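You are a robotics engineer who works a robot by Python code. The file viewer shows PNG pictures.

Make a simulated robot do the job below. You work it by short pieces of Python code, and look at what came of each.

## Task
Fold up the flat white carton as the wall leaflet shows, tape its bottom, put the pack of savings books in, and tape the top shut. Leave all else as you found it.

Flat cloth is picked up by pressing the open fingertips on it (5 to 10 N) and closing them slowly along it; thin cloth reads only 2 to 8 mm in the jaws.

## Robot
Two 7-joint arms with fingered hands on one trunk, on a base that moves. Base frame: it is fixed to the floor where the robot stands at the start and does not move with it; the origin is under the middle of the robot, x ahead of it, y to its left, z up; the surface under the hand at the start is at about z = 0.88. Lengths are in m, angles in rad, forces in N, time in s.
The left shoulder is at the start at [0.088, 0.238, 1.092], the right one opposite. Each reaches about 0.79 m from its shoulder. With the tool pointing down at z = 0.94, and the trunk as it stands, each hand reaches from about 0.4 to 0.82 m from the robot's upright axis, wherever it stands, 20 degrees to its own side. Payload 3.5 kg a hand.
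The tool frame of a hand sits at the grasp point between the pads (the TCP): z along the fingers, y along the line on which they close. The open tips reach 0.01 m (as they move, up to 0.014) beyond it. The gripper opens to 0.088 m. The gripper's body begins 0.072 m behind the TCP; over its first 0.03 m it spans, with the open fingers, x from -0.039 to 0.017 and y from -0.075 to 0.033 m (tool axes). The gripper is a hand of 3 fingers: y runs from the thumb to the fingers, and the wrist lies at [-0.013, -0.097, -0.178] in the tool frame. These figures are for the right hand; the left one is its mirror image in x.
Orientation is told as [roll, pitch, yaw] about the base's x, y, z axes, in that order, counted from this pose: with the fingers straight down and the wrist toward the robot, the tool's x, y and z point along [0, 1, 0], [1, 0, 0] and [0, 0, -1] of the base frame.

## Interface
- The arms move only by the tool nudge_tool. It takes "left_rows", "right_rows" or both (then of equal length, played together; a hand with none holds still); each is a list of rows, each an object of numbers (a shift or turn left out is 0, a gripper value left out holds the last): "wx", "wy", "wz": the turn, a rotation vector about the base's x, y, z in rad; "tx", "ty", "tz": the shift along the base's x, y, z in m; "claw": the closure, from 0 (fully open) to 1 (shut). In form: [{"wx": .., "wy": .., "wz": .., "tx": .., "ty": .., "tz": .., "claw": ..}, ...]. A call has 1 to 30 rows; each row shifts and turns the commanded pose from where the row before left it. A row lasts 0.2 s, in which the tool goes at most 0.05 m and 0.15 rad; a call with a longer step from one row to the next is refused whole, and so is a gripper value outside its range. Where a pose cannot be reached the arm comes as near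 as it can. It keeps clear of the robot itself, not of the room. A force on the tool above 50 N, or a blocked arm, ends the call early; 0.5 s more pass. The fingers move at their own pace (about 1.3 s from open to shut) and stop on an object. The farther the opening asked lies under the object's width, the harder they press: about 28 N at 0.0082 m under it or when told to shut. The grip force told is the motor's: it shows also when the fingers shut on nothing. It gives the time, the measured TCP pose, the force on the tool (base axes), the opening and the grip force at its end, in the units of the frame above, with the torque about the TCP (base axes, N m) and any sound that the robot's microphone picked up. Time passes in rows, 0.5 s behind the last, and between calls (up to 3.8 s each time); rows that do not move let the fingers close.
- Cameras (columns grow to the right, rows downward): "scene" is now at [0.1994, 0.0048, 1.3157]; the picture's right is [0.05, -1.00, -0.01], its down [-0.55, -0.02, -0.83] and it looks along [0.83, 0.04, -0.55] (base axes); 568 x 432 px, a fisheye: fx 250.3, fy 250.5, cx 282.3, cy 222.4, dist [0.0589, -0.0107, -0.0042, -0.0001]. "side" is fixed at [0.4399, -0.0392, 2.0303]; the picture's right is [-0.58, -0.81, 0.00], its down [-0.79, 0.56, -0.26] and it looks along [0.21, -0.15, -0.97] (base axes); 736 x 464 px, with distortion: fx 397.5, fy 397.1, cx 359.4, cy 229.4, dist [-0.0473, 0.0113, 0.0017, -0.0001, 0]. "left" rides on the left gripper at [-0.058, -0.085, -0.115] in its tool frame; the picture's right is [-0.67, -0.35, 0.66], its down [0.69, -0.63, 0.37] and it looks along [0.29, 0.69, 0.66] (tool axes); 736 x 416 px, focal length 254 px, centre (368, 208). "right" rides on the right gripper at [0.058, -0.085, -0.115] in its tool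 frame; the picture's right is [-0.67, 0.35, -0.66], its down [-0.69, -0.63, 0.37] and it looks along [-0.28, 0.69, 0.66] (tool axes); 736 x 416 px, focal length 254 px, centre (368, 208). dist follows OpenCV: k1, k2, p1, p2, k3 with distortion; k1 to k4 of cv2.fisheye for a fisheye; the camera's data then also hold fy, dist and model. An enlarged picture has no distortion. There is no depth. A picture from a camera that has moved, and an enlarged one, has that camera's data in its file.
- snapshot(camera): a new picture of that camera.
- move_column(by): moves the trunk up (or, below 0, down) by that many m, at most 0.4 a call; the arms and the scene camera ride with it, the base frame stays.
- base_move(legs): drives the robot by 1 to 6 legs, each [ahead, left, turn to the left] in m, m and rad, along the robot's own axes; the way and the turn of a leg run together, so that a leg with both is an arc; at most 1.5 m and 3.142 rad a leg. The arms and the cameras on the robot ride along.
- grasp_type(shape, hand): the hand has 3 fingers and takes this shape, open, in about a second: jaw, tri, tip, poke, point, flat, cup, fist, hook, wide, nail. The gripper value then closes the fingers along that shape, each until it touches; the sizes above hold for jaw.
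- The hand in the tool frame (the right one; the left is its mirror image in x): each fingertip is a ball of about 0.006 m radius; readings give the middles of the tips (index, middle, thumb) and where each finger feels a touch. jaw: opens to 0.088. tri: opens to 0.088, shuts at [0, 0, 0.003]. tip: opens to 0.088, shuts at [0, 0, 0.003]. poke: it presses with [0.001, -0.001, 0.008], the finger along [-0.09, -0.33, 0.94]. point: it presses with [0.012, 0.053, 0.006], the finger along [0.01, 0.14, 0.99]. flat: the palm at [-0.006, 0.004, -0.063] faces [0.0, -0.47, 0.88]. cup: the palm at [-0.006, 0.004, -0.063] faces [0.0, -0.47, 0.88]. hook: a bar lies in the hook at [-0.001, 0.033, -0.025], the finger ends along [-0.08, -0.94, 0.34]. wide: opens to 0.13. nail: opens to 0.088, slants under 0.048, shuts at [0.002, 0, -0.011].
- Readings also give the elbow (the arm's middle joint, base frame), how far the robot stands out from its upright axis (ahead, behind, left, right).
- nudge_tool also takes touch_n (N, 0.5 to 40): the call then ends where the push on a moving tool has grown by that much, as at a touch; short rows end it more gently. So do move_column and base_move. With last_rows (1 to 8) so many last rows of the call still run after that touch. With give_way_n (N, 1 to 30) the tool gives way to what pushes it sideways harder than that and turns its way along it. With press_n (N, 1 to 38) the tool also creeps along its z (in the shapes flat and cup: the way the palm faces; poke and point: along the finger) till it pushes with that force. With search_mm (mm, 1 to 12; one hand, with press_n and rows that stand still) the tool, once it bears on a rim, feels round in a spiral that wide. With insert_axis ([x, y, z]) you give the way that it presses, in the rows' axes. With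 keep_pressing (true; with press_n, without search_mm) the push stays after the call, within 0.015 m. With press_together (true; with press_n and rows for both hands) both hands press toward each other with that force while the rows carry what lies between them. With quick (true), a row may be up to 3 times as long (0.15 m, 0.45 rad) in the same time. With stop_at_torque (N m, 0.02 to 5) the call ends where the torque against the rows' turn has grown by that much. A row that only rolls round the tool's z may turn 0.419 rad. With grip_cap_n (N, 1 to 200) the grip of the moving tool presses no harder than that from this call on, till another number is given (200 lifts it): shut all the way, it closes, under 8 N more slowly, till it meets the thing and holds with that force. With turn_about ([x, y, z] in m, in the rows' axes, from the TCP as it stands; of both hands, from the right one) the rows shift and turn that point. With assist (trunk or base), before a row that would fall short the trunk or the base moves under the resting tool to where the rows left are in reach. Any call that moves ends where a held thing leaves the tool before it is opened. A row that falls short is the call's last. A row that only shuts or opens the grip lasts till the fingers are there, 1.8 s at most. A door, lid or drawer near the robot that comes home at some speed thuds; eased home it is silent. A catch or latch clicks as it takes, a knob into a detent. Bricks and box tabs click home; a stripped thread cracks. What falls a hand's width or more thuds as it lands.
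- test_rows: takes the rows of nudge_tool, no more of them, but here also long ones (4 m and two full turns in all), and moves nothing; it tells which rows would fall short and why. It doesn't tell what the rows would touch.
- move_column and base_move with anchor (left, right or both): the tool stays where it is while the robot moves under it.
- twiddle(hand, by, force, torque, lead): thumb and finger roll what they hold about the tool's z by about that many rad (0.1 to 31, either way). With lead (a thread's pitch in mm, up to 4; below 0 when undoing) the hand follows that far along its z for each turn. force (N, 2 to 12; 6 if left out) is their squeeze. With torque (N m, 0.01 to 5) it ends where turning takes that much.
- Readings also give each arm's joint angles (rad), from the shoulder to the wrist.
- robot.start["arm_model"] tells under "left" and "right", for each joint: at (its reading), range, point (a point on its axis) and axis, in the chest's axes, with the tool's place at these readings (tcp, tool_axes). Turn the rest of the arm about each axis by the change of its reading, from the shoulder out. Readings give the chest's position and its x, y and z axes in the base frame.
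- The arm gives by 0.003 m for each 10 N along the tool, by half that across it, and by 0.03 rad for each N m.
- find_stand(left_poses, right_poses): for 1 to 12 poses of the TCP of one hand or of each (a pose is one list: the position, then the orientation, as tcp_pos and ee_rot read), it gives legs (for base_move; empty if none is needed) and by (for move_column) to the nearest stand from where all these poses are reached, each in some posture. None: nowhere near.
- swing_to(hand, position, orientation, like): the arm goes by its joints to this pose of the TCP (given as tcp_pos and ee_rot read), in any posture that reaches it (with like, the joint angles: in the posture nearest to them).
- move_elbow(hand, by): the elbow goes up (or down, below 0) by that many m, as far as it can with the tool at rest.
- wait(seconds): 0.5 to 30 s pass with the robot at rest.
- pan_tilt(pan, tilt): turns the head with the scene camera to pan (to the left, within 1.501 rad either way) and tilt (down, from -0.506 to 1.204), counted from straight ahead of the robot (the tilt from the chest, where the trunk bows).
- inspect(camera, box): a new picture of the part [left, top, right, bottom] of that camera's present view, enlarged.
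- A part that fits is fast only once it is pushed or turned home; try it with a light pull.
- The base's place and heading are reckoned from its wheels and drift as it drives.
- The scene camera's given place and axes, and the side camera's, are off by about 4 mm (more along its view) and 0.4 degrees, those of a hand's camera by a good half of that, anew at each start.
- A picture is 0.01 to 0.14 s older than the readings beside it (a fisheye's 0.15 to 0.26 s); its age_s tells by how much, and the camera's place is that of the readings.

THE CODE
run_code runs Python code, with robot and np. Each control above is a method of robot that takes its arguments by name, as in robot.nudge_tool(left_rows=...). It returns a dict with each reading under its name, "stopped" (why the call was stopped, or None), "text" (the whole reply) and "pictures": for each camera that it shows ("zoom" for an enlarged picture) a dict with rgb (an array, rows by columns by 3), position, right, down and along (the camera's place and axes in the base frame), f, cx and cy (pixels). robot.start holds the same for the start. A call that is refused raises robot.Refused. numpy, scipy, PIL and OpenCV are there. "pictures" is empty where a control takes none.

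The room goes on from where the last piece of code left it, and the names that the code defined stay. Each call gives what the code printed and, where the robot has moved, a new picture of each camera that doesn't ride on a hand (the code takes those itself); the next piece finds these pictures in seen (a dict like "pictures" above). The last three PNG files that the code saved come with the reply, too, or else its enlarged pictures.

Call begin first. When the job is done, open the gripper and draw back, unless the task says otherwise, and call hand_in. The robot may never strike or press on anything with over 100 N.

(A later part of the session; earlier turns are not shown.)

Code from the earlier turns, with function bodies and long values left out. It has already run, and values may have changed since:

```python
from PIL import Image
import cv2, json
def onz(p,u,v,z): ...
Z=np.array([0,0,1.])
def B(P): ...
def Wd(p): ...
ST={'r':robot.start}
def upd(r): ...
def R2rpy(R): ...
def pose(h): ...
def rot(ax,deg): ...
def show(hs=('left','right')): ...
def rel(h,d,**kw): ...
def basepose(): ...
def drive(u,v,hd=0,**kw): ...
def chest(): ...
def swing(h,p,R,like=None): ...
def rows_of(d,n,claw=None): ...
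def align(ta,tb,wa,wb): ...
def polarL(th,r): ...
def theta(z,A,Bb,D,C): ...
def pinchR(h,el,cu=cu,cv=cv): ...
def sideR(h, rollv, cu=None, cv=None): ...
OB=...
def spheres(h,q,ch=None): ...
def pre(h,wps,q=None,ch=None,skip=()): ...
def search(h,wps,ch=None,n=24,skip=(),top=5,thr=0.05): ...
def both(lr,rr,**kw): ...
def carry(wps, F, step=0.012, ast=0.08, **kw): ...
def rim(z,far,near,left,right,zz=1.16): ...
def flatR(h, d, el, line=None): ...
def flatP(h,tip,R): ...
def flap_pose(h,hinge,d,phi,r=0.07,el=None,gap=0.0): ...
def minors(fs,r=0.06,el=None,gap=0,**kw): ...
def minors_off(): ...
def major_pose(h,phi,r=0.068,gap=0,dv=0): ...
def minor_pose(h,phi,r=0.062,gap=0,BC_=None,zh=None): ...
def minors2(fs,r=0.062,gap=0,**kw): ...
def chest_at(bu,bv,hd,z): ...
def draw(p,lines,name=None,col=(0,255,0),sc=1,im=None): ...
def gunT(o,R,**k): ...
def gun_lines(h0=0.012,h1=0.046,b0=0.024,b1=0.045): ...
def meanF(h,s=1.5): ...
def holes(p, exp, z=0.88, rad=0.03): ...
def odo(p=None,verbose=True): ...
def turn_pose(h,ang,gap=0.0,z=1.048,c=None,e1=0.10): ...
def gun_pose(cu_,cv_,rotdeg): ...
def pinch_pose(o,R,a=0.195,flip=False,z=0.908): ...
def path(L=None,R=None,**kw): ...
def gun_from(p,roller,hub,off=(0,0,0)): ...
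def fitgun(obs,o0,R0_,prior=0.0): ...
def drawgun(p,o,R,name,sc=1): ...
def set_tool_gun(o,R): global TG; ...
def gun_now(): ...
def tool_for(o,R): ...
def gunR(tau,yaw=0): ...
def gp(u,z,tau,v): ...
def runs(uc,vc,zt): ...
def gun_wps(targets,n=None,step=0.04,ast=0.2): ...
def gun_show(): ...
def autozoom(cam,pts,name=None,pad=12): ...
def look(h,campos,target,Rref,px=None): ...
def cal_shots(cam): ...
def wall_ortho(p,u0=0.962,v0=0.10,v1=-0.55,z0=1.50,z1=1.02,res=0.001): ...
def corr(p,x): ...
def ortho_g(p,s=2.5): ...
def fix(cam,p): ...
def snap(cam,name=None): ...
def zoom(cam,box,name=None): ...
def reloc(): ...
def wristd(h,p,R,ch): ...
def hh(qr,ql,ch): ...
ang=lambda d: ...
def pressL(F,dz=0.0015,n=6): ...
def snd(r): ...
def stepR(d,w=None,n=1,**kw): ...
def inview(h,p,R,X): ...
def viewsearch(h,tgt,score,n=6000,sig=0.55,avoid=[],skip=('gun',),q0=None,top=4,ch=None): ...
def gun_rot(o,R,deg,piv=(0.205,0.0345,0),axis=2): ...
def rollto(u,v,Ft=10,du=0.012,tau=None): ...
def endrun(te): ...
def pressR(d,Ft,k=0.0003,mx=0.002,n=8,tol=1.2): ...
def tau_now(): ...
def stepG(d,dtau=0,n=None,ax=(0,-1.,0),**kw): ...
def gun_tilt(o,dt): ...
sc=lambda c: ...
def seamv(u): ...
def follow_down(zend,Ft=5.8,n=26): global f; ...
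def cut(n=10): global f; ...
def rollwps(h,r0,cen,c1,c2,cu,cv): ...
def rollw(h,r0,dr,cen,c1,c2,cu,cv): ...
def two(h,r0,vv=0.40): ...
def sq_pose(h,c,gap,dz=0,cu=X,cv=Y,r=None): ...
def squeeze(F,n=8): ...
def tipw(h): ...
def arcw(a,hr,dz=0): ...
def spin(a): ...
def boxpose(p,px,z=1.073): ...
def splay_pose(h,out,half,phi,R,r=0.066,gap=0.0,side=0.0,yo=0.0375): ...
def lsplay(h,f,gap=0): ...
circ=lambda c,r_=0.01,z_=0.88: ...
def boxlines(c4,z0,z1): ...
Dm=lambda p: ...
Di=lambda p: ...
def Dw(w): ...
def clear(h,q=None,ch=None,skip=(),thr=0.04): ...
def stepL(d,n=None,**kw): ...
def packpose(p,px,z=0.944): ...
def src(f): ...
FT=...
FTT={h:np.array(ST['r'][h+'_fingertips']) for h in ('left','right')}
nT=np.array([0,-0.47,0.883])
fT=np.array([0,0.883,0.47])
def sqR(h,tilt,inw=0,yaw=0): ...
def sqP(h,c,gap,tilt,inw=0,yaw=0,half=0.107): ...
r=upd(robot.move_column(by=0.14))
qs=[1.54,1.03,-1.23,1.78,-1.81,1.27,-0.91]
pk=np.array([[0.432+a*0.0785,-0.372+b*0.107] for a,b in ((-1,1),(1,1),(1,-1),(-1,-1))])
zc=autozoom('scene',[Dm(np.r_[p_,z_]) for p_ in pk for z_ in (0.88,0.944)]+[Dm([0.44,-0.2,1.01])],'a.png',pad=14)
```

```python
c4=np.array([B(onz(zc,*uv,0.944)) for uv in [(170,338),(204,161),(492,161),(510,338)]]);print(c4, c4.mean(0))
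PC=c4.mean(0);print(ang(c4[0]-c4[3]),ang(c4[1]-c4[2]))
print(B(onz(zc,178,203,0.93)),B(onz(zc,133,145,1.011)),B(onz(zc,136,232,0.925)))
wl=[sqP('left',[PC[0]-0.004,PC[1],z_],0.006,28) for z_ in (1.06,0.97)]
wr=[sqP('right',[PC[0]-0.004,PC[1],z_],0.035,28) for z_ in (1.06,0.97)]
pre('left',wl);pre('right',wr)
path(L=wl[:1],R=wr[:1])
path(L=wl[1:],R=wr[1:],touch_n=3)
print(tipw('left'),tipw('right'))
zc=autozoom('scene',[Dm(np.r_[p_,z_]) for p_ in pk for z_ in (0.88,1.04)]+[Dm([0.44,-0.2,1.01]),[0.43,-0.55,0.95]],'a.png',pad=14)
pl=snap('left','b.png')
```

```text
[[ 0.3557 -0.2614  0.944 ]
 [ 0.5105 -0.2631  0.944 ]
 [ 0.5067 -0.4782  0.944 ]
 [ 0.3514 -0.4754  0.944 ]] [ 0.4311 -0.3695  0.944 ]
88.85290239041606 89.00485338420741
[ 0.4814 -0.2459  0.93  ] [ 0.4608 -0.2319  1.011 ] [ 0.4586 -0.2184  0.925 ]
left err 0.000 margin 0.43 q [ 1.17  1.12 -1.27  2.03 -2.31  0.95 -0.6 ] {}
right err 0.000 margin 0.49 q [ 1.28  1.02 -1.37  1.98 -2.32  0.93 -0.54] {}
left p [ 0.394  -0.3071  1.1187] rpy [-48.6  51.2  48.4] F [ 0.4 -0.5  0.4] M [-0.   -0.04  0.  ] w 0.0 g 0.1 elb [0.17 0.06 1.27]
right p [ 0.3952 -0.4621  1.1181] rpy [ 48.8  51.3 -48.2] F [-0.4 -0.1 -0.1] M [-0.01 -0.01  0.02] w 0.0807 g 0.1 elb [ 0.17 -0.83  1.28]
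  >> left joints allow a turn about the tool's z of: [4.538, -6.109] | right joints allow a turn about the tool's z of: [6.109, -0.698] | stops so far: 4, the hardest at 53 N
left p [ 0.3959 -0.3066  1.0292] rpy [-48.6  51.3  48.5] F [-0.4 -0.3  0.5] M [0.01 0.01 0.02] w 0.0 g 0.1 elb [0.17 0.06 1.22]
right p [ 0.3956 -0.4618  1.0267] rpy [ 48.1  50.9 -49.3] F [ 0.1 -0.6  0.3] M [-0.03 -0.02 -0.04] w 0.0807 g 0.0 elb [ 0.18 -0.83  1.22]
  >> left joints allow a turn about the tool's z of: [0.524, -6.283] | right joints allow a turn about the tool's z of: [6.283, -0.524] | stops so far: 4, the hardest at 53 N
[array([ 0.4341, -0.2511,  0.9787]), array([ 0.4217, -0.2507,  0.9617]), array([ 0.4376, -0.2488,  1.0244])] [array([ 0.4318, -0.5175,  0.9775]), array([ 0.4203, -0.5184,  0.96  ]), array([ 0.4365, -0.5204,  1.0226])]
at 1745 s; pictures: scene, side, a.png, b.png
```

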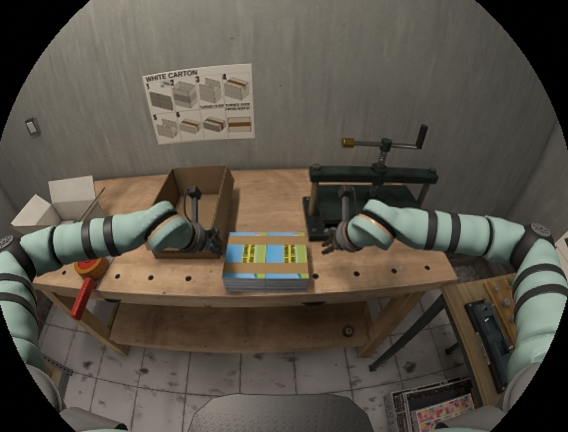

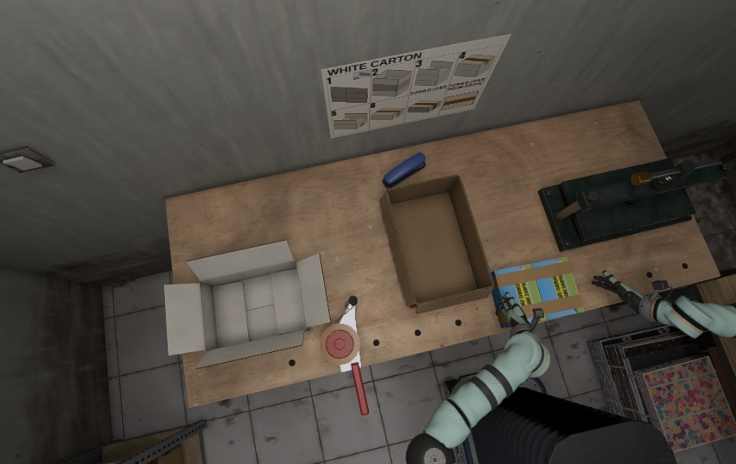

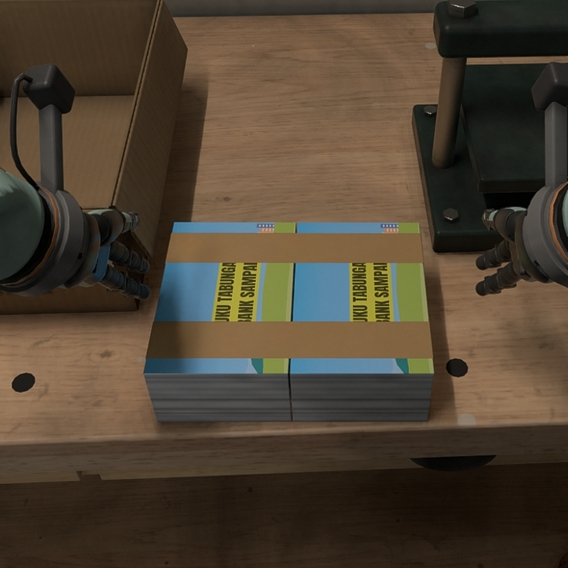

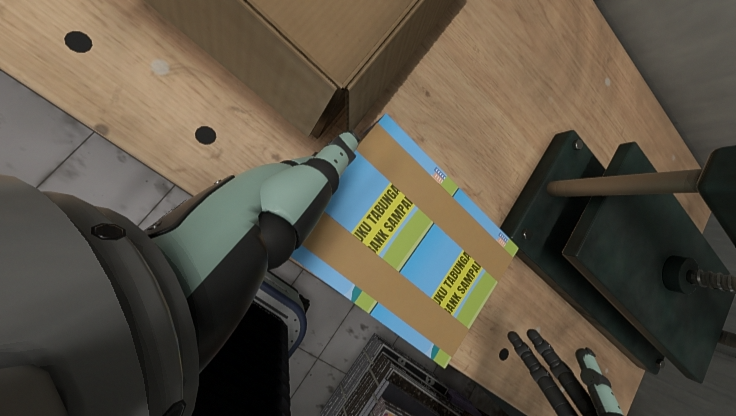

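```python
wl=[sqP('left',[PC[0]-0.002,PC[1],0.921],0.006,28)]
wr=[sqP('right',[PC[0]-0.002,PC[1],0.921],0.040,28)]
r=path(L=wl,R=wr,touch_n=3,step=0.01)
if not r['stopped']:
    r=rel('left',[0,-0.036,0],step=0.006,touch_n=12)
    print(tipw('left'),tipw('right')); print(ST['r']['left_fingertips'])
zc=autozoom('scene',[Dm(np.r_[p_,z_]) for p_ in pk for z_ in (0.88,1.04)]+[Dm([0.44,-0.2,1.01]),[0.43,-0.58,0.95]],'a.png',pad=14)
pl=snap('left','b.png');pr=snap('right','c.png')
```

```text
left p [ 0.3963 -0.3038  0.981 ] rpy [-48.6  51.3  48.5] F [-0.   0.5 -1.1] M [-0.01 -0.   -0.01] w 0.0 g 0.0 elb [0.17 0.05 1.19]
right p [ 0.3985 -0.4682  0.9799] rpy [ 48.5  51.5 -48.4] F [ 0.  -0.6  0.3] M [ 0.01 -0.01  0.01] w 0.0807 g 0.1 elb [ 0.17 -0.82  1.2 ]
  >> left joints allow a turn about the tool's z of: [0.349, -6.283] | right joints allow a turn about the tool's z of: [6.283, -0.349] | stops so far: 4, the hardest at 53 N
left p [ 0.3963 -0.34    0.9805] rpy [-48.2  50.7  49.1] F [-1.   2.  -0.8] M [0.12 0.03 0.09] w 0.0806 g 0.0 elb [0.18 0.03 1.18]
  >> left_touch: [[-0.0104, 0.079, -0.0197], [0.0087, 0.0896, -0.0154], -] | left joints allow a turn about the tool's z of: [0.349, -6.283] | stops so far: 4, the hardest at 53 N
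[array([ 0.4337, -0.2795,  0.9321]), array([ 0.4212, -0.2801,  0.9134]), array([ 0.4377, -0.2821,  0.9765])] [array([ 0.4351, -0.5229,  0.9303]), array([ 0.4236, -0.5238,  0.9128]), array([ 0.4398, -0.5262,  0.9754])]
[[-0.0101, 0.0819, -0.0243], [0.0097, 0.091, -0.0187], [-0.0346, 0.048, -0.0399]]
at 1749 s; pictures: scene, side, a.png, b.png, c.png
```

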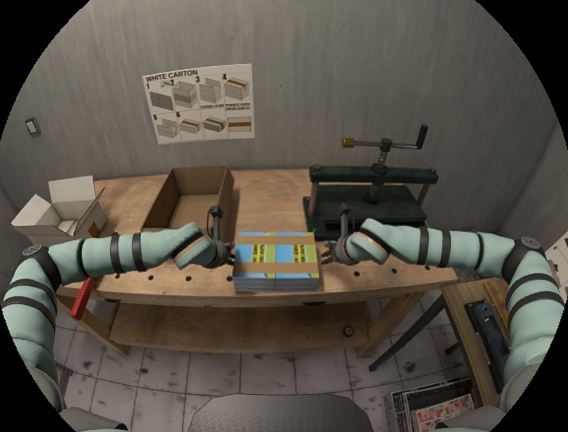

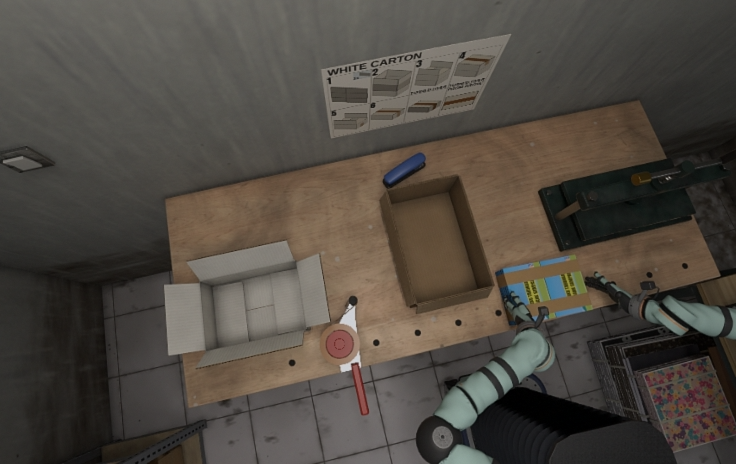

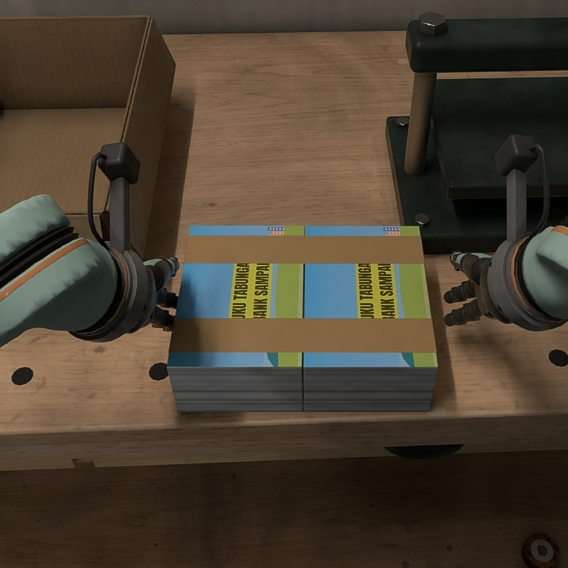

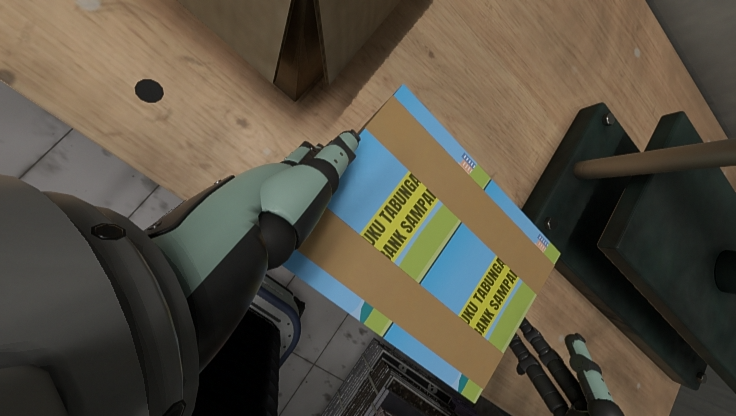

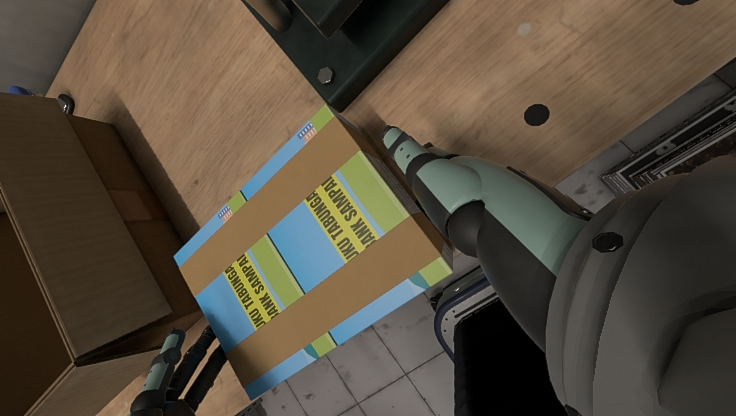

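```python
c4=np.array([B(onz(zc,*uv,0.944)) for uv in [(169,366),(190,226),(421,226),(437,366)]]);print(c4, c4.mean(0));PC=c4.mean(0);print(ang(c4[0]-c4[3]),ang(c4[1]-c4[2]))
wl=[sqP('left',[PC[0],PC[1],0.921],0.004,20,0,-1)];wr=[sqP('right',[PC[0],PC[1],0.921],0.004,20,0,-1)]
rel('left',[0,0.008,0],quiet=True)
r=path(L=wl,R=wr,touch_n=3,step=0.01)
wl=[sqP('left',[PC[0],PC[1],0.921],-0.001,20,0,-1)];wr=[sqP('right',[PC[0],PC[1],0.921],-0.001,20,0,-1)]
r=path(L=wl,R=wr,touch_n=3,step=0.003)
r=squeeze(10,15)
for h in ('left','right'): print(ST['r'][h+'_fingertips'],np.array(tipw(h)).round(4))
pl=snap('left','b.png');pr=snap('right','c.png')
```

```text
[[ 0.3573 -0.2878  0.944 ]
 [ 0.5118 -0.2888  0.944 ]
 [ 0.508  -0.506   0.944 ]
 [ 0.353  -0.5003  0.944 ]] [ 0.4325 -0.3957  0.944 ]
88.85212786180885 89.00359431494078
left p [ 0.4095 -0.3344  0.9846] rpy [-37.6  55.9  56.7] F [ 0.8  0.1 -0.8] M [ 0.02  0.01 -0.03] w 0.0002 g 0.1 elb [0.2  0.02 1.2 ]
right p [ 0.4087 -0.4548  0.9822] rpy [ 38.5  56.  -57.2] F [ 0.4 -0.4 -0.7] M [-0.01 -0.01 -0.04] w 0.0807 g 0.0 elb [ 0.19 -0.8   1.21]
  >> left joints allow a turn about the tool's z of: [0.698, -6.283] | right joints allow a turn about the tool's z of: [6.283, -0.698] | stops so far: 4, the hardest at 53 N
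left p [ 0.4117 -0.3378  0.984 ] rpy [-37.6  56.1  56.6] F [-0.7  1.7  0.9] M [0.16 0.01 0.05] w 0.0002 g 0.1 elb [0.2  0.02 1.2 ]
right p [ 0.4096 -0.4524  0.986 ] rpy [ 37.6  56.1 -58.6] F [ 0.3 -0.8 -0.9] M [-0.01 -0.02 -0.03] w 0.0807 g 0.1 elb [ 0.19 -0.8   1.21]
  >> left_touch: [[-0.0094, 0.0792, -0.0165], [0.0086, 0.088, -0.0127], -] | left joints allow a turn about the tool's z of: [0.698, -6.283] | right joints allow a turn about the tool's z of: [6.283, -0.698] | stops so far: 4, the hardest at 53 N
None
left p [ 0.4107 -0.3435  0.9827] rpy [-36.3  55.1  58. ] F [ 0.2 13.4 -1.4] M [ 0.69 -0.03  0.24] w 0.0806 g 0.1 elb [0.2  0.01 1.2 ]
right p [ 0.4085 -0.4494  0.9818] rpy [ 35.9  55.1 -60.6] F [ -0.4 -12.5  -0.8] M [-0.7  -0.02 -0.31] w 0.0005 g 0.1 elb [ 0.2  -0.8   1.21]
  >> left_mean force: [4.0, 9.08, -0.84] | left_touch: [[-0.0102, 0.0789, -0.018], [0.0088, 0.0872, -0.0137], -] | right_mean force: [-2.83, -6.34, 0.0] | right_touch: [[0.0099, 0.0803, -0.0182], [-0.0089, 0.0877, -0.014], -] | left joints allow a turn about the tool's z of: [0.698, -6.283] | right joints allow a turn about the tool's z of: [6.283, -0.524] | stops so far: 4, the hardest at 53 N
[[-0.0098, 0.0808, -0.0208], [0.009, 0.0889, -0.0161], [-0.0346, 0.048, -0.0399]] [[ 0.4412 -0.2862  0.9294]
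 [ 0.4267 -0.2861  0.9142]
 [ 0.4517 -0.2858  0.9735]]
[[0.01, 0.0817, -0.021], [-0.0085, 0.0898, -0.017], [0.0344, 0.048, -0.0405]] [[ 0.437  -0.5086  0.9279]
 [ 0.4226 -0.5088  0.9132]
 [ 0.4469 -0.5092  0.9728]]
at 1755 s; pictures: scene, side, b.png, c.png
```

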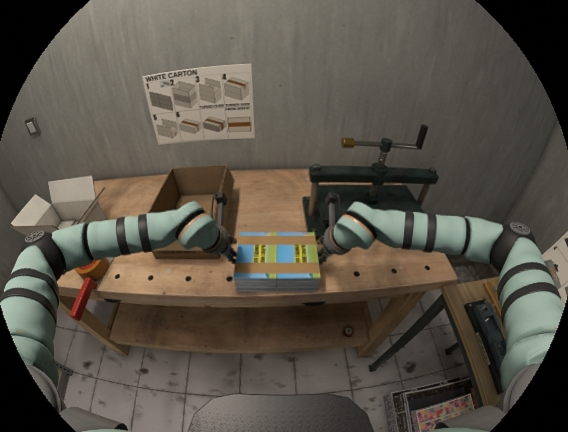

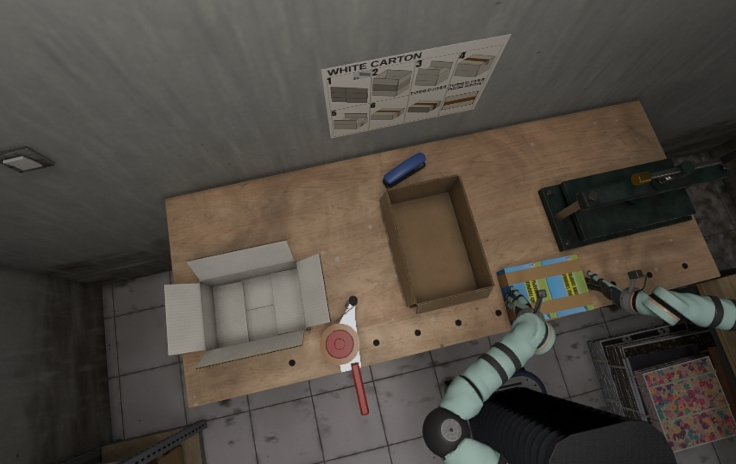

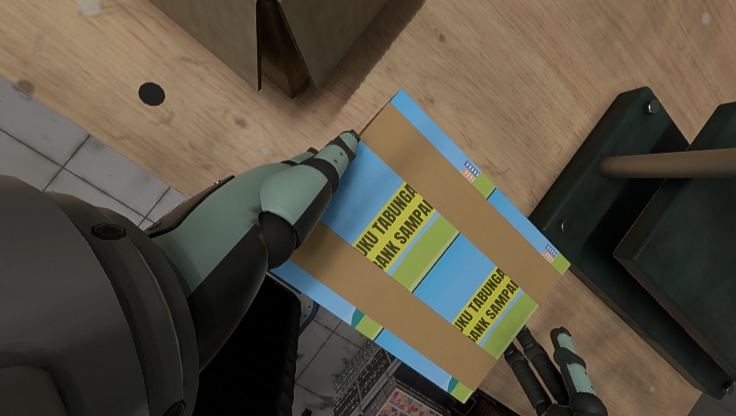

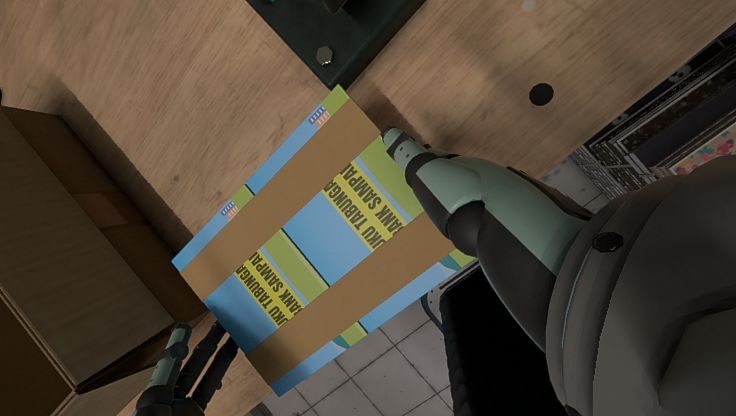

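```python
r=squeeze(20,15)
for h in ('left','right'): print(ST['r'][h+'_fingertips'],np.array(tipw(h)).round(4))
def mid(): return (pose('left')[0]+pose('right')[0])/2
m0=mid()
r=carry([(m0+[0,0,0.015],None)],20,step=0.003)
r=upd(robot.wait(seconds=2));show()
for h in ('left','right'): print(ST['r'][h+'_fingertips'],np.array(tipw(h)).round(4))
zc=autozoom('scene',[Dm(np.r_[p_+[0,-0.024],z_]) for p_ in pk for z_ in (0.88,1.0)],'a.png',pad=14)
pl=snap('left','b.png');pr=snap('right','c.png')
```

```text
None
left p [ 0.4123 -0.3444  0.9821] rpy [-35.2  54.5  59.6] F [ 0.4 22.2 -1.7] M [1.19 0.03 0.48] w 0.0 g 0.1 elb [0.2  0.01 1.2 ]
right p [ 0.4094 -0.448   0.9824] rpy [ 35.   54.4 -62.1] F [ -0.1 -22.3  -4.6] M [-1.1   0.08 -0.49] w 0.0005 g 0.0 elb [ 0.2  -0.8   1.21]
  >> left_mean force: [7.28, 17.14, -1.36] | left_touch: [[-0.0098, 0.0797, -0.0196], [0.0094, 0.0885, -0.0139], -] | right_mean force: [-7.81, -17.03, -2.24] | right_touch: [[0.0106, 0.0803, -0.0184], [-0.0092, 0.088, -0.0131], -] | left joints allow a turn about the tool's z of: [0.698, -6.283] | right joints allow a turn about the tool's z of: [6.283, -0.524] | stops so far: 4, the hardest at 53 N
[[-0.0098, 0.0808, -0.0208], [0.0088, 0.0898, -0.0178], [-0.0346, 0.048, -0.0399]] [[ 0.442  -0.286   0.9294]
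 [ 0.4276 -0.2839  0.9144]
 [ 0.4527 -0.2861  0.9735]]
[[0.01, 0.0817, -0.021], [-0.0085, 0.0898, -0.017], [0.0344, 0.048, -0.0405]] [[ 0.437  -0.5083  0.9294]
 [ 0.4226 -0.5085  0.9147]
 [ 0.447  -0.5084  0.9742]]
left p [ 0.4121 -0.3429  0.9954] rpy [-35.5  54.8  59.3] F [-0.1 21.7 -5.9] M [0.98 0.1  0.47] w 0.0806 g 0.1 elb [0.2  0.01 1.21]
right p [ 0.41   -0.4486  0.9964] rpy [ 35.   54.5 -62.2] F [ -0.7 -21.4  -4.8] M [-0.99  0.19 -0.45] w 0.0803 g 0.0 elb [ 0.2  -0.8   1.22]
  >> left_touch: [[-0.0101, 0.0781, -0.0178], [0.0087, 0.0871, -0.0124], -] | right_touch: [[0.0113, 0.0787, -0.0178], [-0.0091, 0.0872, -0.0128], -] | left joints allow a turn about the tool's z of: [0.698, -6.283] | right joints allow a turn about the tool's z of: [6.283, -0.698] | stops so far: 4, the hardest at 53 N
left p [ 0.4125 -0.3447  0.997 ] rpy [-35.4  54.8  59.2] F [ 0.2 21.6 -4.8] M [0.92 0.1  0.42] w 0.0806 g 0.0 elb [0.2  0.01 1.21]
right p [ 0.4101 -0.4484  0.9963] rpy [ 35.   54.5 -62.1] F [  0.4 -20.9  -5.3] M [-0.95  0.11 -0.45] w 0.0803 g 0.1 elb [ 0.2  -0.8   1.22]
  >> left_mean force: [8.21, 18.93, -5.06] | left_touch: [[-0.0099, 0.0797, -0.0182], [0.0076, 0.0872, -0.0122], -] | right_mean force: [-8.43, -19.02, -5.29] | right_touch: [[0.0101, 0.0796, -0.0175], [-0.0096, 0.0876, -0.013], -] | stops so far: 4, the hardest at 53 N
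[[-0.0098, 0.0818, -0.0213], [0.0095, 0.089, -0.016], [-0.0346, 0.048, -0.0399]] [[ 0.4425 -0.2858  0.9434]
 [ 0.4272 -0.2867  0.9286]
 [ 0.453  -0.2867  0.988 ]]
[[0.01, 0.0817, -0.021], [-0.0093, 0.0892, -0.0156], [0.0344, 0.048, -0.0405]] [[ 0.4377 -0.5085  0.9431]
 [ 0.4226 -0.5072  0.928 ]
 [ 0.4477 -0.5087  0.9879]]
at 1762 s; pictures: scene, side, a.png, b.png, c.png
```

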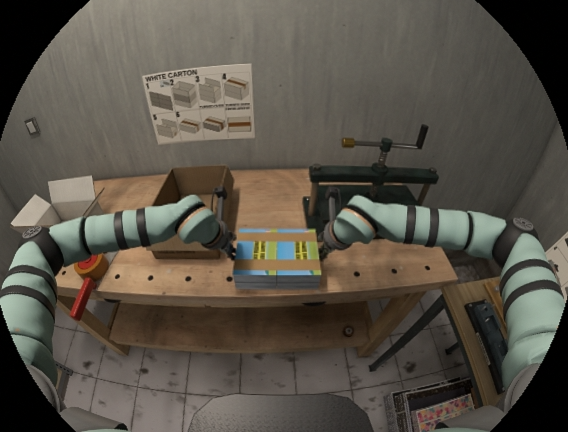

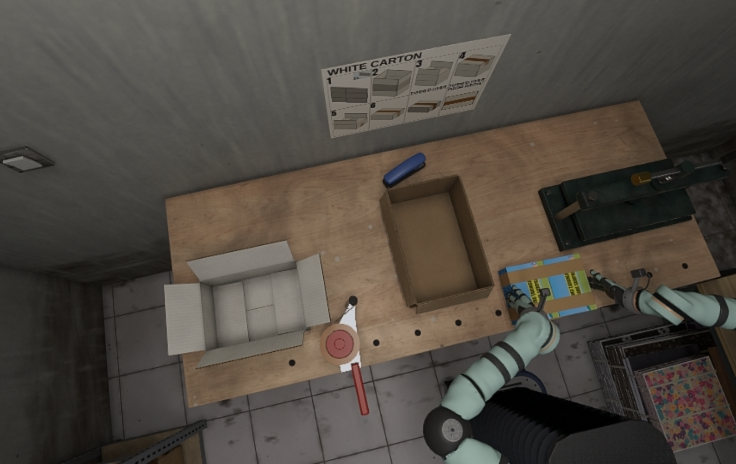

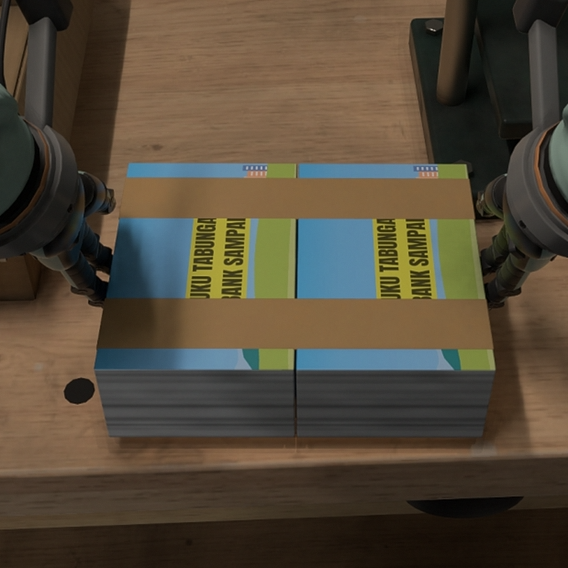

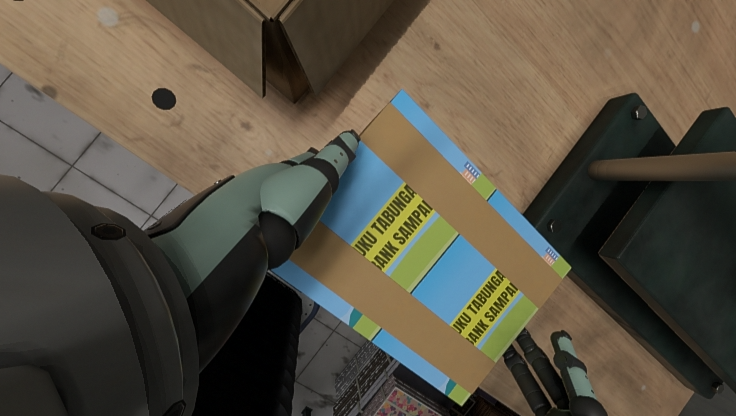

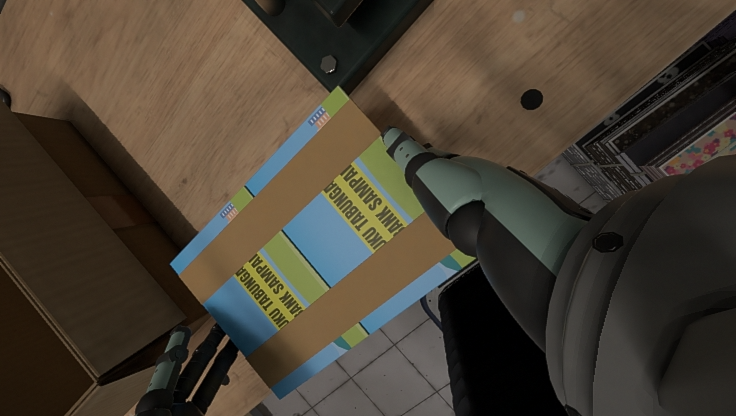

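```python
za=zoom('left',[380,75,440,135]);zb=zoom('right',[300,70,360,130]);zc1=zoom('right',[255,350,315,410])
r=upd(robot.wait(seconds=20));show()
za2=zoom('left',[380,75,440,135]);zb2=zoom('right',[300,70,360,130]);zc2=zoom('right',[255,350,315,410])
im=np.vstack([np.hstack([x['rgb'] for x in row]) for row in ((za,zb,zc1),(za2,zb2,zc2))]);Image.fromarray(im).save('a.png');print(im.shape)
```

```text
left p [ 0.4124 -0.345   0.9969] rpy [-35.5  54.8  59.2] F [ 1.2 19.6 -5.6] M [0.97 0.04 0.44] w 0.0001 g 0.0 elb [0.2  0.01 1.21]
right p [ 0.4101 -0.448   0.9963] rpy [ 35.1  54.7 -62.1] F [  0.7 -20.1  -5.1] M [-0.9   0.14 -0.42] w 0.0 g 0.1 elb [ 0.2  -0.8   1.22]
  >> left_mean force: [8.04, 18.49, -5.12] | left_touch: [[-0.0104, 0.0785, -0.0173], [0.0088, 0.0887, -0.0147], -] | right_mean force: [-8.09, -18.44, -5.16] | right_touch: [[0.01, 0.0793, -0.0179], [-0.0092, 0.0889, -0.0137], -] | stops so far: 4, the hardest at 53 N
(832, 2208, 3)
at 1782 s; pictures: scene, side
```

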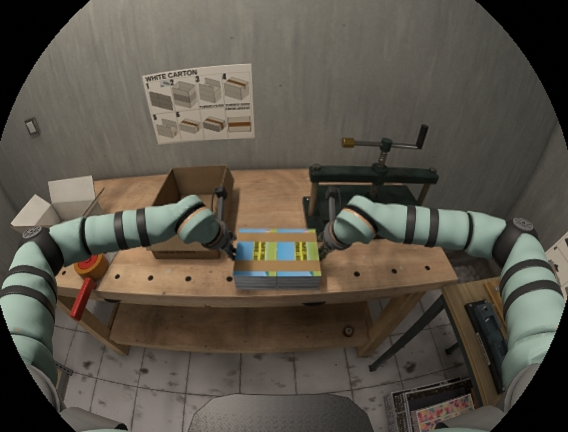

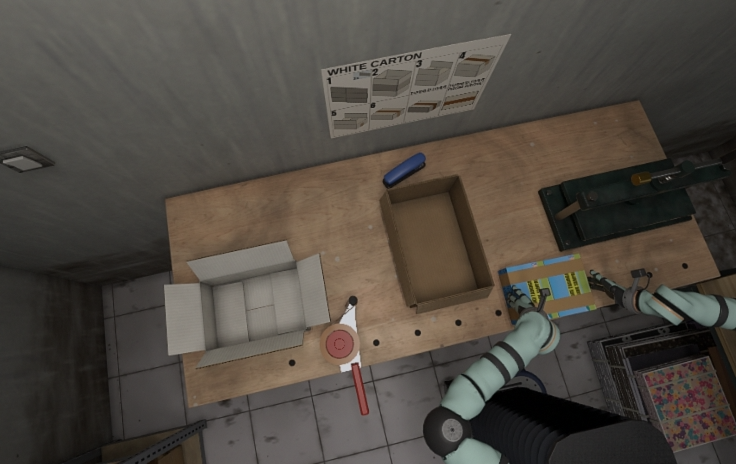

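```python
Image.fromarray(cv2.resize(im,None,fx=0.6,fy=0.6,interpolation=cv2.INTER_AREA)).save('d.png')
for a_,b_ in ((za,za2),(zb,zb2),(zc1,zc2)):
    g1,g2=[cv2.cvtColor(x['rgb'],cv2.COLOR_RGB2GRAY).astype(np.float32) for x in (a_,b_)]
    print(cv2.phaseCorrelate(g1,g2),a_['f'])
```

```text
((-0.025824442262774028, -0.08577146240688194), 0.5458264943817516) 1757.9
((0.19960153704840877, -0.2653223498497539), 0.2998632132447796) 1757.9
((0.14895468368627007, 0.03122112851599468), 0.30088681199815537) 1757.9
at 1782 s; pictures: d.png
```

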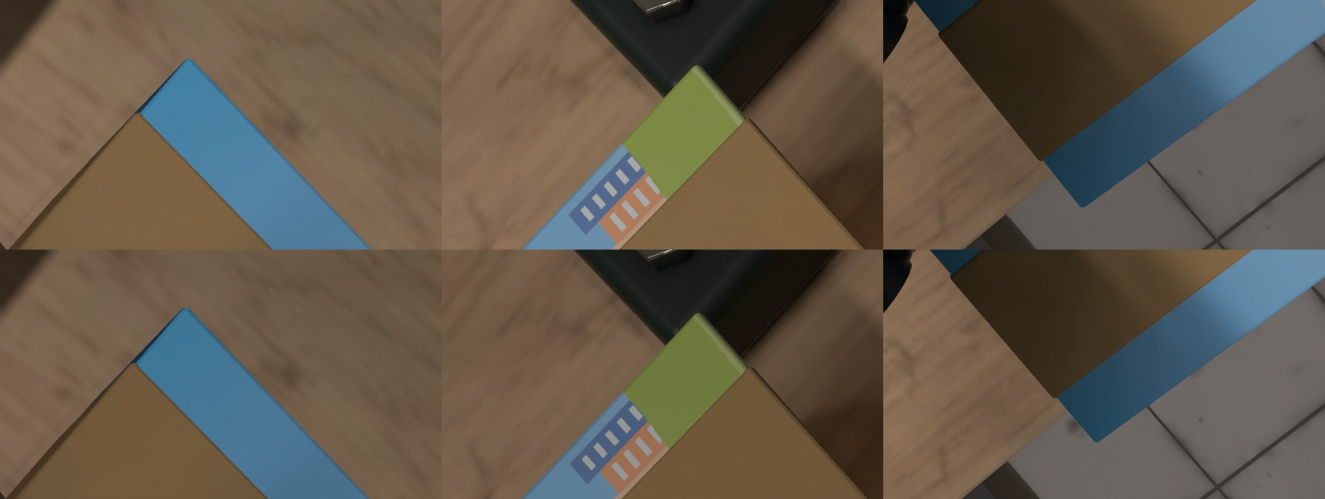

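```python
pl2=snap('left','b.png');pr2=snap('right','c.png')
zc=autozoom('scene',[Dm(np.r_[p_+[0,-0.024],z_]) for p_ in pk for z_ in (0.88,1.0)],'a.png',pad=14)
print(za['position'],za2['position'],zb['position'],zb2['position'],zc1['along'],zc2['along'],zc1['cx'],zc2['cx'])
```

```text
[ 0.2845 -0.4259  1.1398] [ 0.2844 -0.426   1.1396] [ 0.1942 -0.6286  1.1396] [ 0.1955 -0.628   1.1388] [ 0.1281  0.1866 -0.974 ] [ 0.1289  0.1871 -0.9738] 943.5 943.5
at 1782 s; pictures: b.png, c.png, a.png
```

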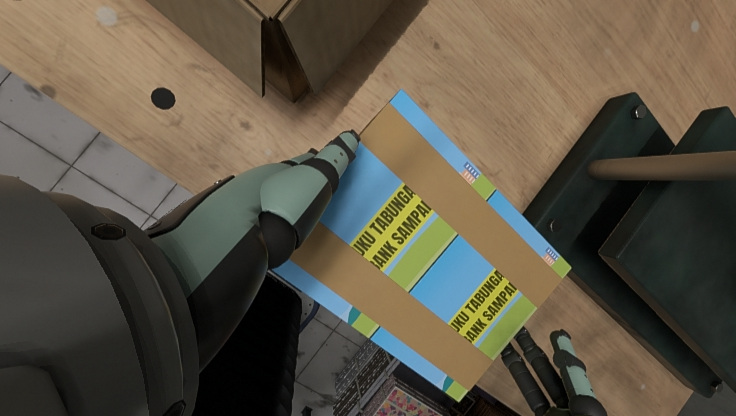

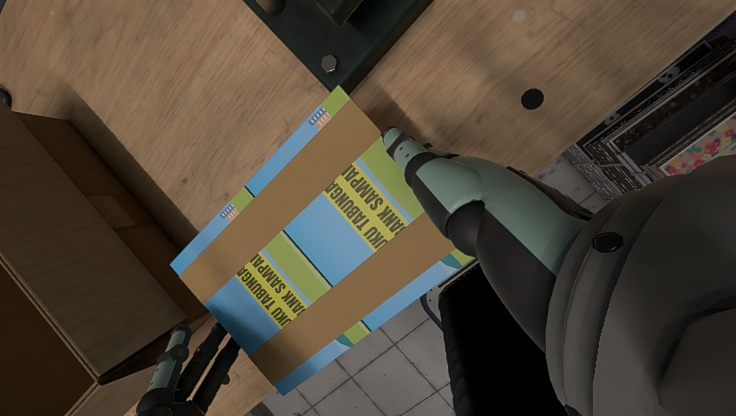

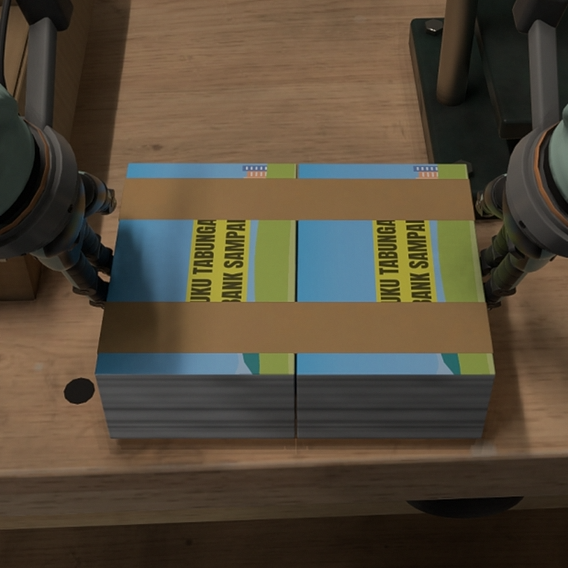

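```python
r=carry([(mid()+[0,0,-0.0135],None)],20,step=0.002)
r=both(rows_of([0,0.016,0],4),rows_of([0,-0.016,0],4))
zc=autozoom('scene',[Dm(np.r_[p_+[0,-0.024],z_]) for p_ in pk for z_ in (0.88,1.0)],'a.png',pad=14)
print(tipw('left'),tipw('right'))
```

```text
left p [ 0.411  -0.3438  0.9836] rpy [-35.5  54.8  59.2] F [ 0.4 18.9 -4. ] M [0.99 0.08 0.43] w 0.0807 g 0.0 elb [0.2  0.01 1.2 ]
right p [ 0.4087 -0.4501  0.9836] rpy [ 35.2  54.7 -61.7] F [ -1.2 -20.2  -4.4] M [-0.98  0.07 -0.42] w 0.0803 g 0.0 elb [ 0.2  -0.8   1.21]
  >> left_touch: [[-0.0095, 0.0793, -0.0168], [0.0089, 0.0873, -0.0137], -] | right_touch: [[0.0095, 0.0787, -0.0188], [-0.0099, 0.087, -0.0124], -] | left joints allow a turn about the tool's z of: [0.698, -6.283] | right joints allow a turn about the tool's z of: [6.283, -0.524] | stops so far: 4, the hardest at 53 N
left p [ 0.4094 -0.3329  0.9844] rpy [-36.9  55.7  57.4] F [ 0.9  7.3 -2.6] M [0.31 0.03 0.16] w 0.0807 g 0.1 elb [0.2  0.02 1.2 ]
right p [ 0.4095 -0.4589  0.9846] rpy [ 36.6  55.7 -60. ] F [-0.8 -6.3 -2.4] M [-0.26  0.06 -0.15] w 0.0803 g 0.1 elb [ 0.19 -0.81  1.21]
  >> left_touch: [[-0.0099, 0.0737, -0.0111], [0.0093, 0.0816, -0.007], -] | right_touch: [[0.0103, 0.0742, -0.0114], [-0.0093, 0.0811, -0.0066], -] | left joints allow a turn about the tool's z of: [0.698, -6.283] | right joints allow a turn about the tool's z of: [6.283, -0.698] | stops so far: 4, the hardest at 53 N
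[array([ 0.4397, -0.2838,  0.9318]), array([ 0.4246, -0.2827,  0.9171]), array([ 0.4506, -0.2755,  0.9744])] [array([ 0.4375, -0.5071,  0.9323]), array([ 0.4229, -0.509 ,  0.9164]), array([ 0.4479, -0.5185,  0.9748])]
at 1785 s; pictures: scene, side, a.png
```

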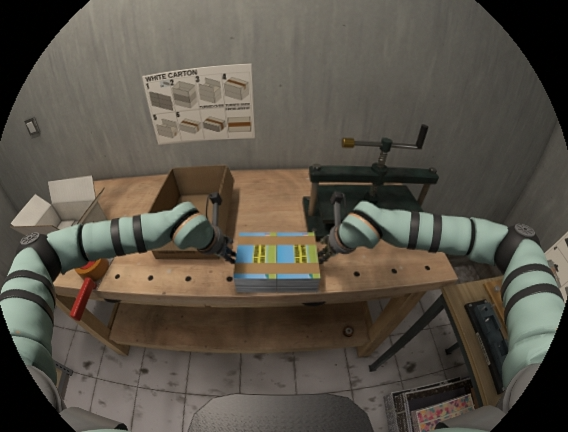

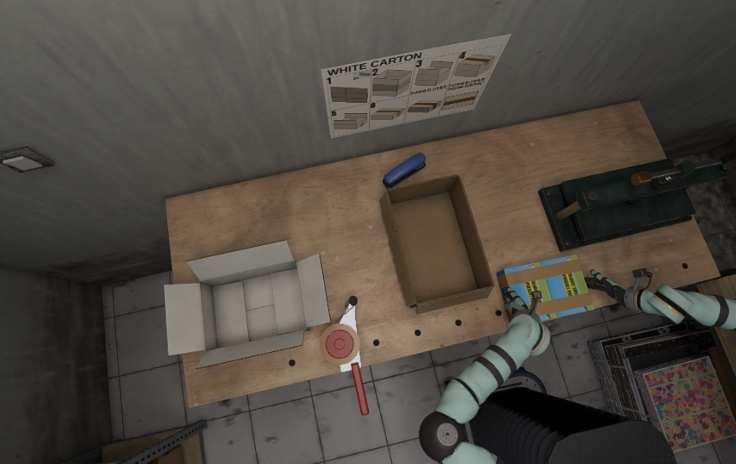

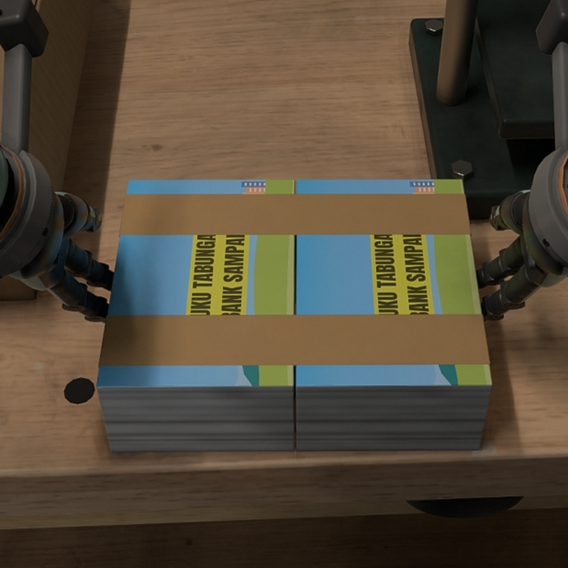

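```python
for k in range(3):
    r=upd(robot.wait(seconds=1.5));print([B(r[h+'_force']).round(1) for h in ('left','right')],r['left_fingertips'][:2],r['left_width'],r['left_grip_force'])
r=both([dict(claw=0.0)]*3,[dict(claw=0.0)]*3)
print(r['left_fingertips'],r['right_fingertips'])
```

```text
[array([0.8, 0.9, 0.1]), array([ 0.6, -0.3, -0.8])] [[-0.0101, 0.0788, -0.018], [0.0087, 0.0872, -0.0146]] 0.0 0.1
[array([-0. ,  0.6, -0.6]), array([ 0.2,  0.8, -0.2])] [[-0.0084, 0.0786, -0.0189], [0.0092, 0.0892, -0.016]] 0.0 0.1
[array([ 0.7, -0.1,  0.3]), array([0.3, 0.2, 0. ])] [[-0.0084, 0.0786, -0.0189], [0.0092, 0.0892, -0.016]] 0.0 0.0
left p [ 0.4099 -0.3356  0.9854] rpy [-37.8  56.3  56.1] F [0.4 0.2 0.3] M [0.04 0.01 0.  ] w 0.0 g 0.0 elb [0.2  0.02 1.2 ]
right p [ 0.4089 -0.4562  0.9861] rpy [ 37.4  56.1 -58.8] F [0.8 0.1 0.3] M [ 0.01 -0.04  0.01] w 0.0803 g 0.1 elb [ 0.19 -0.81  1.21]
  >> left_mean force: [-0.01, 0.28, -0.15] | right_mean force: [-0.42, -0.23, 0.12] | left joints allow a turn about the tool's z of: [0.698, -6.283] | right joints allow a turn about the tool's z of: [6.283, -0.698] | stops so far: 4, the hardest at 53 N
[[-0.0084, 0.0786, -0.0189], [0.0092, 0.0892, -0.016], [-0.0346, 0.048, -0.0399]] [[0.0101, 0.0809, -0.0207], [-0.0092, 0.089, -0.017], [0.0344, 0.048, -0.0405]]
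at 1790 s; pictures: scene, side
```

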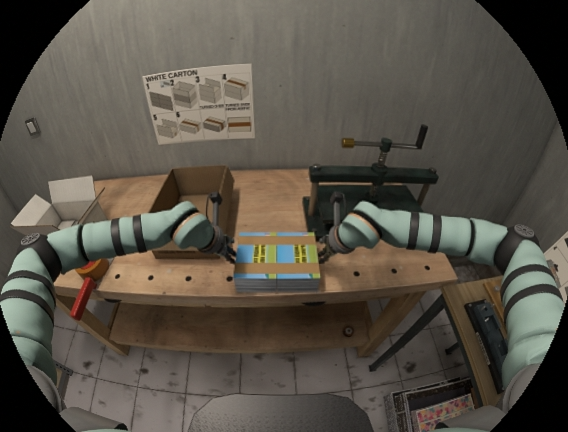

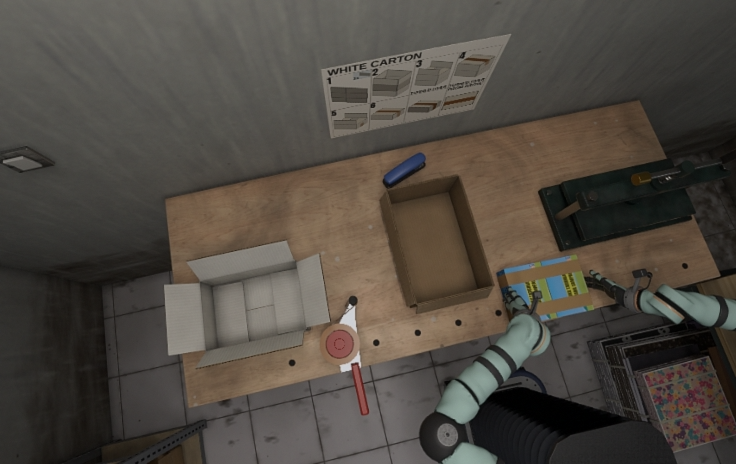

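```python
c4=np.array([B(onz(zc,*uv,0.944)) for uv in [(98,386),(128,180),(464,180),(492,385)]]);PC=c4.mean(0);print(PC,ang(c4[0]-c4[3]),ang(c4[1]-c4[2]))
cc=[PC[0]-0.002,-0.396,0.9145]
for g in (0.004,-0.001):
    r=path(L=[sqP('left',cc,g,20,1.5,-1)],R=[sqP('right',cc,g,20,1.5,-1)],touch_n=3,step=0.004,quiet=True)
squeeze(12,8);r=squeeze(27,12)
r=carry([(mid()+[0,0,0.015],None)],27,step=0.004)
for h in ('left','right'): print(np.array(tipw(h)).round(4))
box_=[Dm(np.r_[p_+[0,-0.024],z_]) for p_ in pk for z_ in (0.88,1.0)]
z1=autozoom('scene',box_,'a.png',pad=14)
r=upd(robot.wait(seconds=10));show()
z2=autozoom('scene',box_,'b.png',pad=14)
def edges(z,x0=200,x1=280):
    g=z['rgb'][:,x0:x1].astype(float).mean(1);d=np.abs(np.diff(g,axis=0)).sum(1)
    out=[]
    for i in range(3,len(d)-3):
        if d[i]>25 and d[i]==d[i-3:i+4].max(): w=d[i-1:i+2];out.append(round(float((w*np.arange(i-1,i+2)).sum()/w.sum()),1))
    return out
print(edges(z1,330,370));print(edges(z2,330,370))
```

```text
[ 0.4309 -0.3981  0.944 ] 89.02368795679321 89.00513040073429
None
left p [ 0.4059 -0.3455  0.9782] rpy [-38.3  56.1  56.1] F [-0.9 10.3  2. ] M [ 0.73 -0.01  0.26] w 0.0 g 0.0 elb [0.2  0.01 1.19]
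right p [ 0.405  -0.4469  0.9755] rpy [ 38.   56.1 -57.9] F [  0.6 -12.3  -0.4] M [-0.61 -0.02 -0.24] w 0.0 g 0.1 elb [ 0.19 -0.8   1.2 ]
  >> left_mean force: [1.89, 5.44, 0.15] | left_touch: [[-0.0099, 0.0817, -0.0212], [0.0092, 0.0902, -0.0162], -] | right_mean force: [-2.88, -6.66, 0.64] | right_touch: [[0.0099, 0.082, -0.0206], [-0.0097, 0.0906, -0.0172], -] | left joints allow a turn about the tool's z of: [0.698, -6.283] | right joints allow a turn about the tool's z of: [6.283, -0.524] | stops so far: 4, the hardest at 53 N
None
left p [ 0.4091 -0.3452  0.9753] rpy [-35.8  54.3  59.4] F [ 0.6 31.9 -1.9] M [ 1.79 -0.03  0.7 ] w 0.0 g 0.1 elb [0.21 0.01 1.2 ]
right p [ 0.4076 -0.4457  0.9749] rpy [ 35.9  54.4 -61. ] F [ -0.3 -32.   -4.9] M [-1.6   0.14 -0.71] w 0.0 g 0.0 elb [ 0.2  -0.79  1.2 ]
  >> left_mean force: [8.88, 22.87, -0.98] | left_touch: [[-0.0107, 0.0807, -0.0199], [0.0091, 0.0886, -0.0157], -] | right_mean force: [-10.15, -23.5, -2.14] | right_touch: [[0.0095, 0.0803, -0.0186], [-0.0098, 0.0875, -0.0135], -] | left joints allow a turn about the tool's z of: [0.698, -6.283] | right joints allow a turn about the tool's z of: [6.283, -0.524] | stops so far: 4, the hardest at 53 N
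left p [ 0.4079 -0.3426  0.9895] rpy [-35.8  54.7  59.4] F [ 0.7 30.9 -5.3] M [1.59 0.09 0.62] w 0.0806 g 0.0 elb [0.2  0.01 1.2 ]
right p [ 0.4074 -0.4504  0.9888] rpy [ 35.9  54.5 -61. ] F [  0.5 -30.6  -4.5] M [-1.53  0.15 -0.68] w 0.0807 g 0.0 elb [ 0.2  -0.8   1.21]
  >> left_touch: [[-0.0103, 0.0778, -0.0168], [0.009, 0.086, -0.0121], -] | right_touch: [[0.01, 0.0793, -0.0176], [-0.0093, 0.087, -0.013], -] | left joints allow a turn about the tool's z of: [0.698, -6.283] | right joints allow a turn about the tool's z of: [6.283, -0.524] | stops so far: 4, the hardest at 53 N
[[ 0.437  -0.2872  0.9374]
 [ 0.4228 -0.2855  0.9213]
 [ 0.448  -0.2842  0.9807]]
[[ 0.436  -0.5088  0.936 ]
 [ 0.4194 -0.5083  0.9218]
 [ 0.4454 -0.5106  0.9804]]
left p [ 0.4089 -0.342   0.9903] rpy [-35.9  55.   59.1] F [ 0.1 28.3 -4.2] M [1.41 0.12 0.62] w 0.0 g 0.0 elb [0.2  0.01 1.2 ]
right p [ 0.4075 -0.4486  0.9898] rpy [ 36.1  54.7 -60.7] F [  0.1 -28.4  -5.5] M [-1.4   0.15 -0.61] w 0.0807 g 0.0 elb [ 0.2  -0.8   1.21]
  >> left_mean force: [11.1, 26.1, -5.26] | left_touch: [[-0.0101, 0.0799, -0.0177], [0.0089, 0.0882, -0.0141], -] | right_mean force: [-11.07, -26.03, -5.07] | right_touch: [[0.0098, 0.0791, -0.0182], [-0.0093, 0.0871, -0.0137], -] | stops so far: 4, the hardest at 53 N
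[164.9, 178.8, 218.1, 296.2, 345.8, 366.3, 448.2, 461.0, 515.0]
[164.1, 178.2, 218.1, 296.9, 346.2, 367.2, 448.2, 463.9, 515.0]
at 1809 s; pictures: scene, side, a.png, b.png
```

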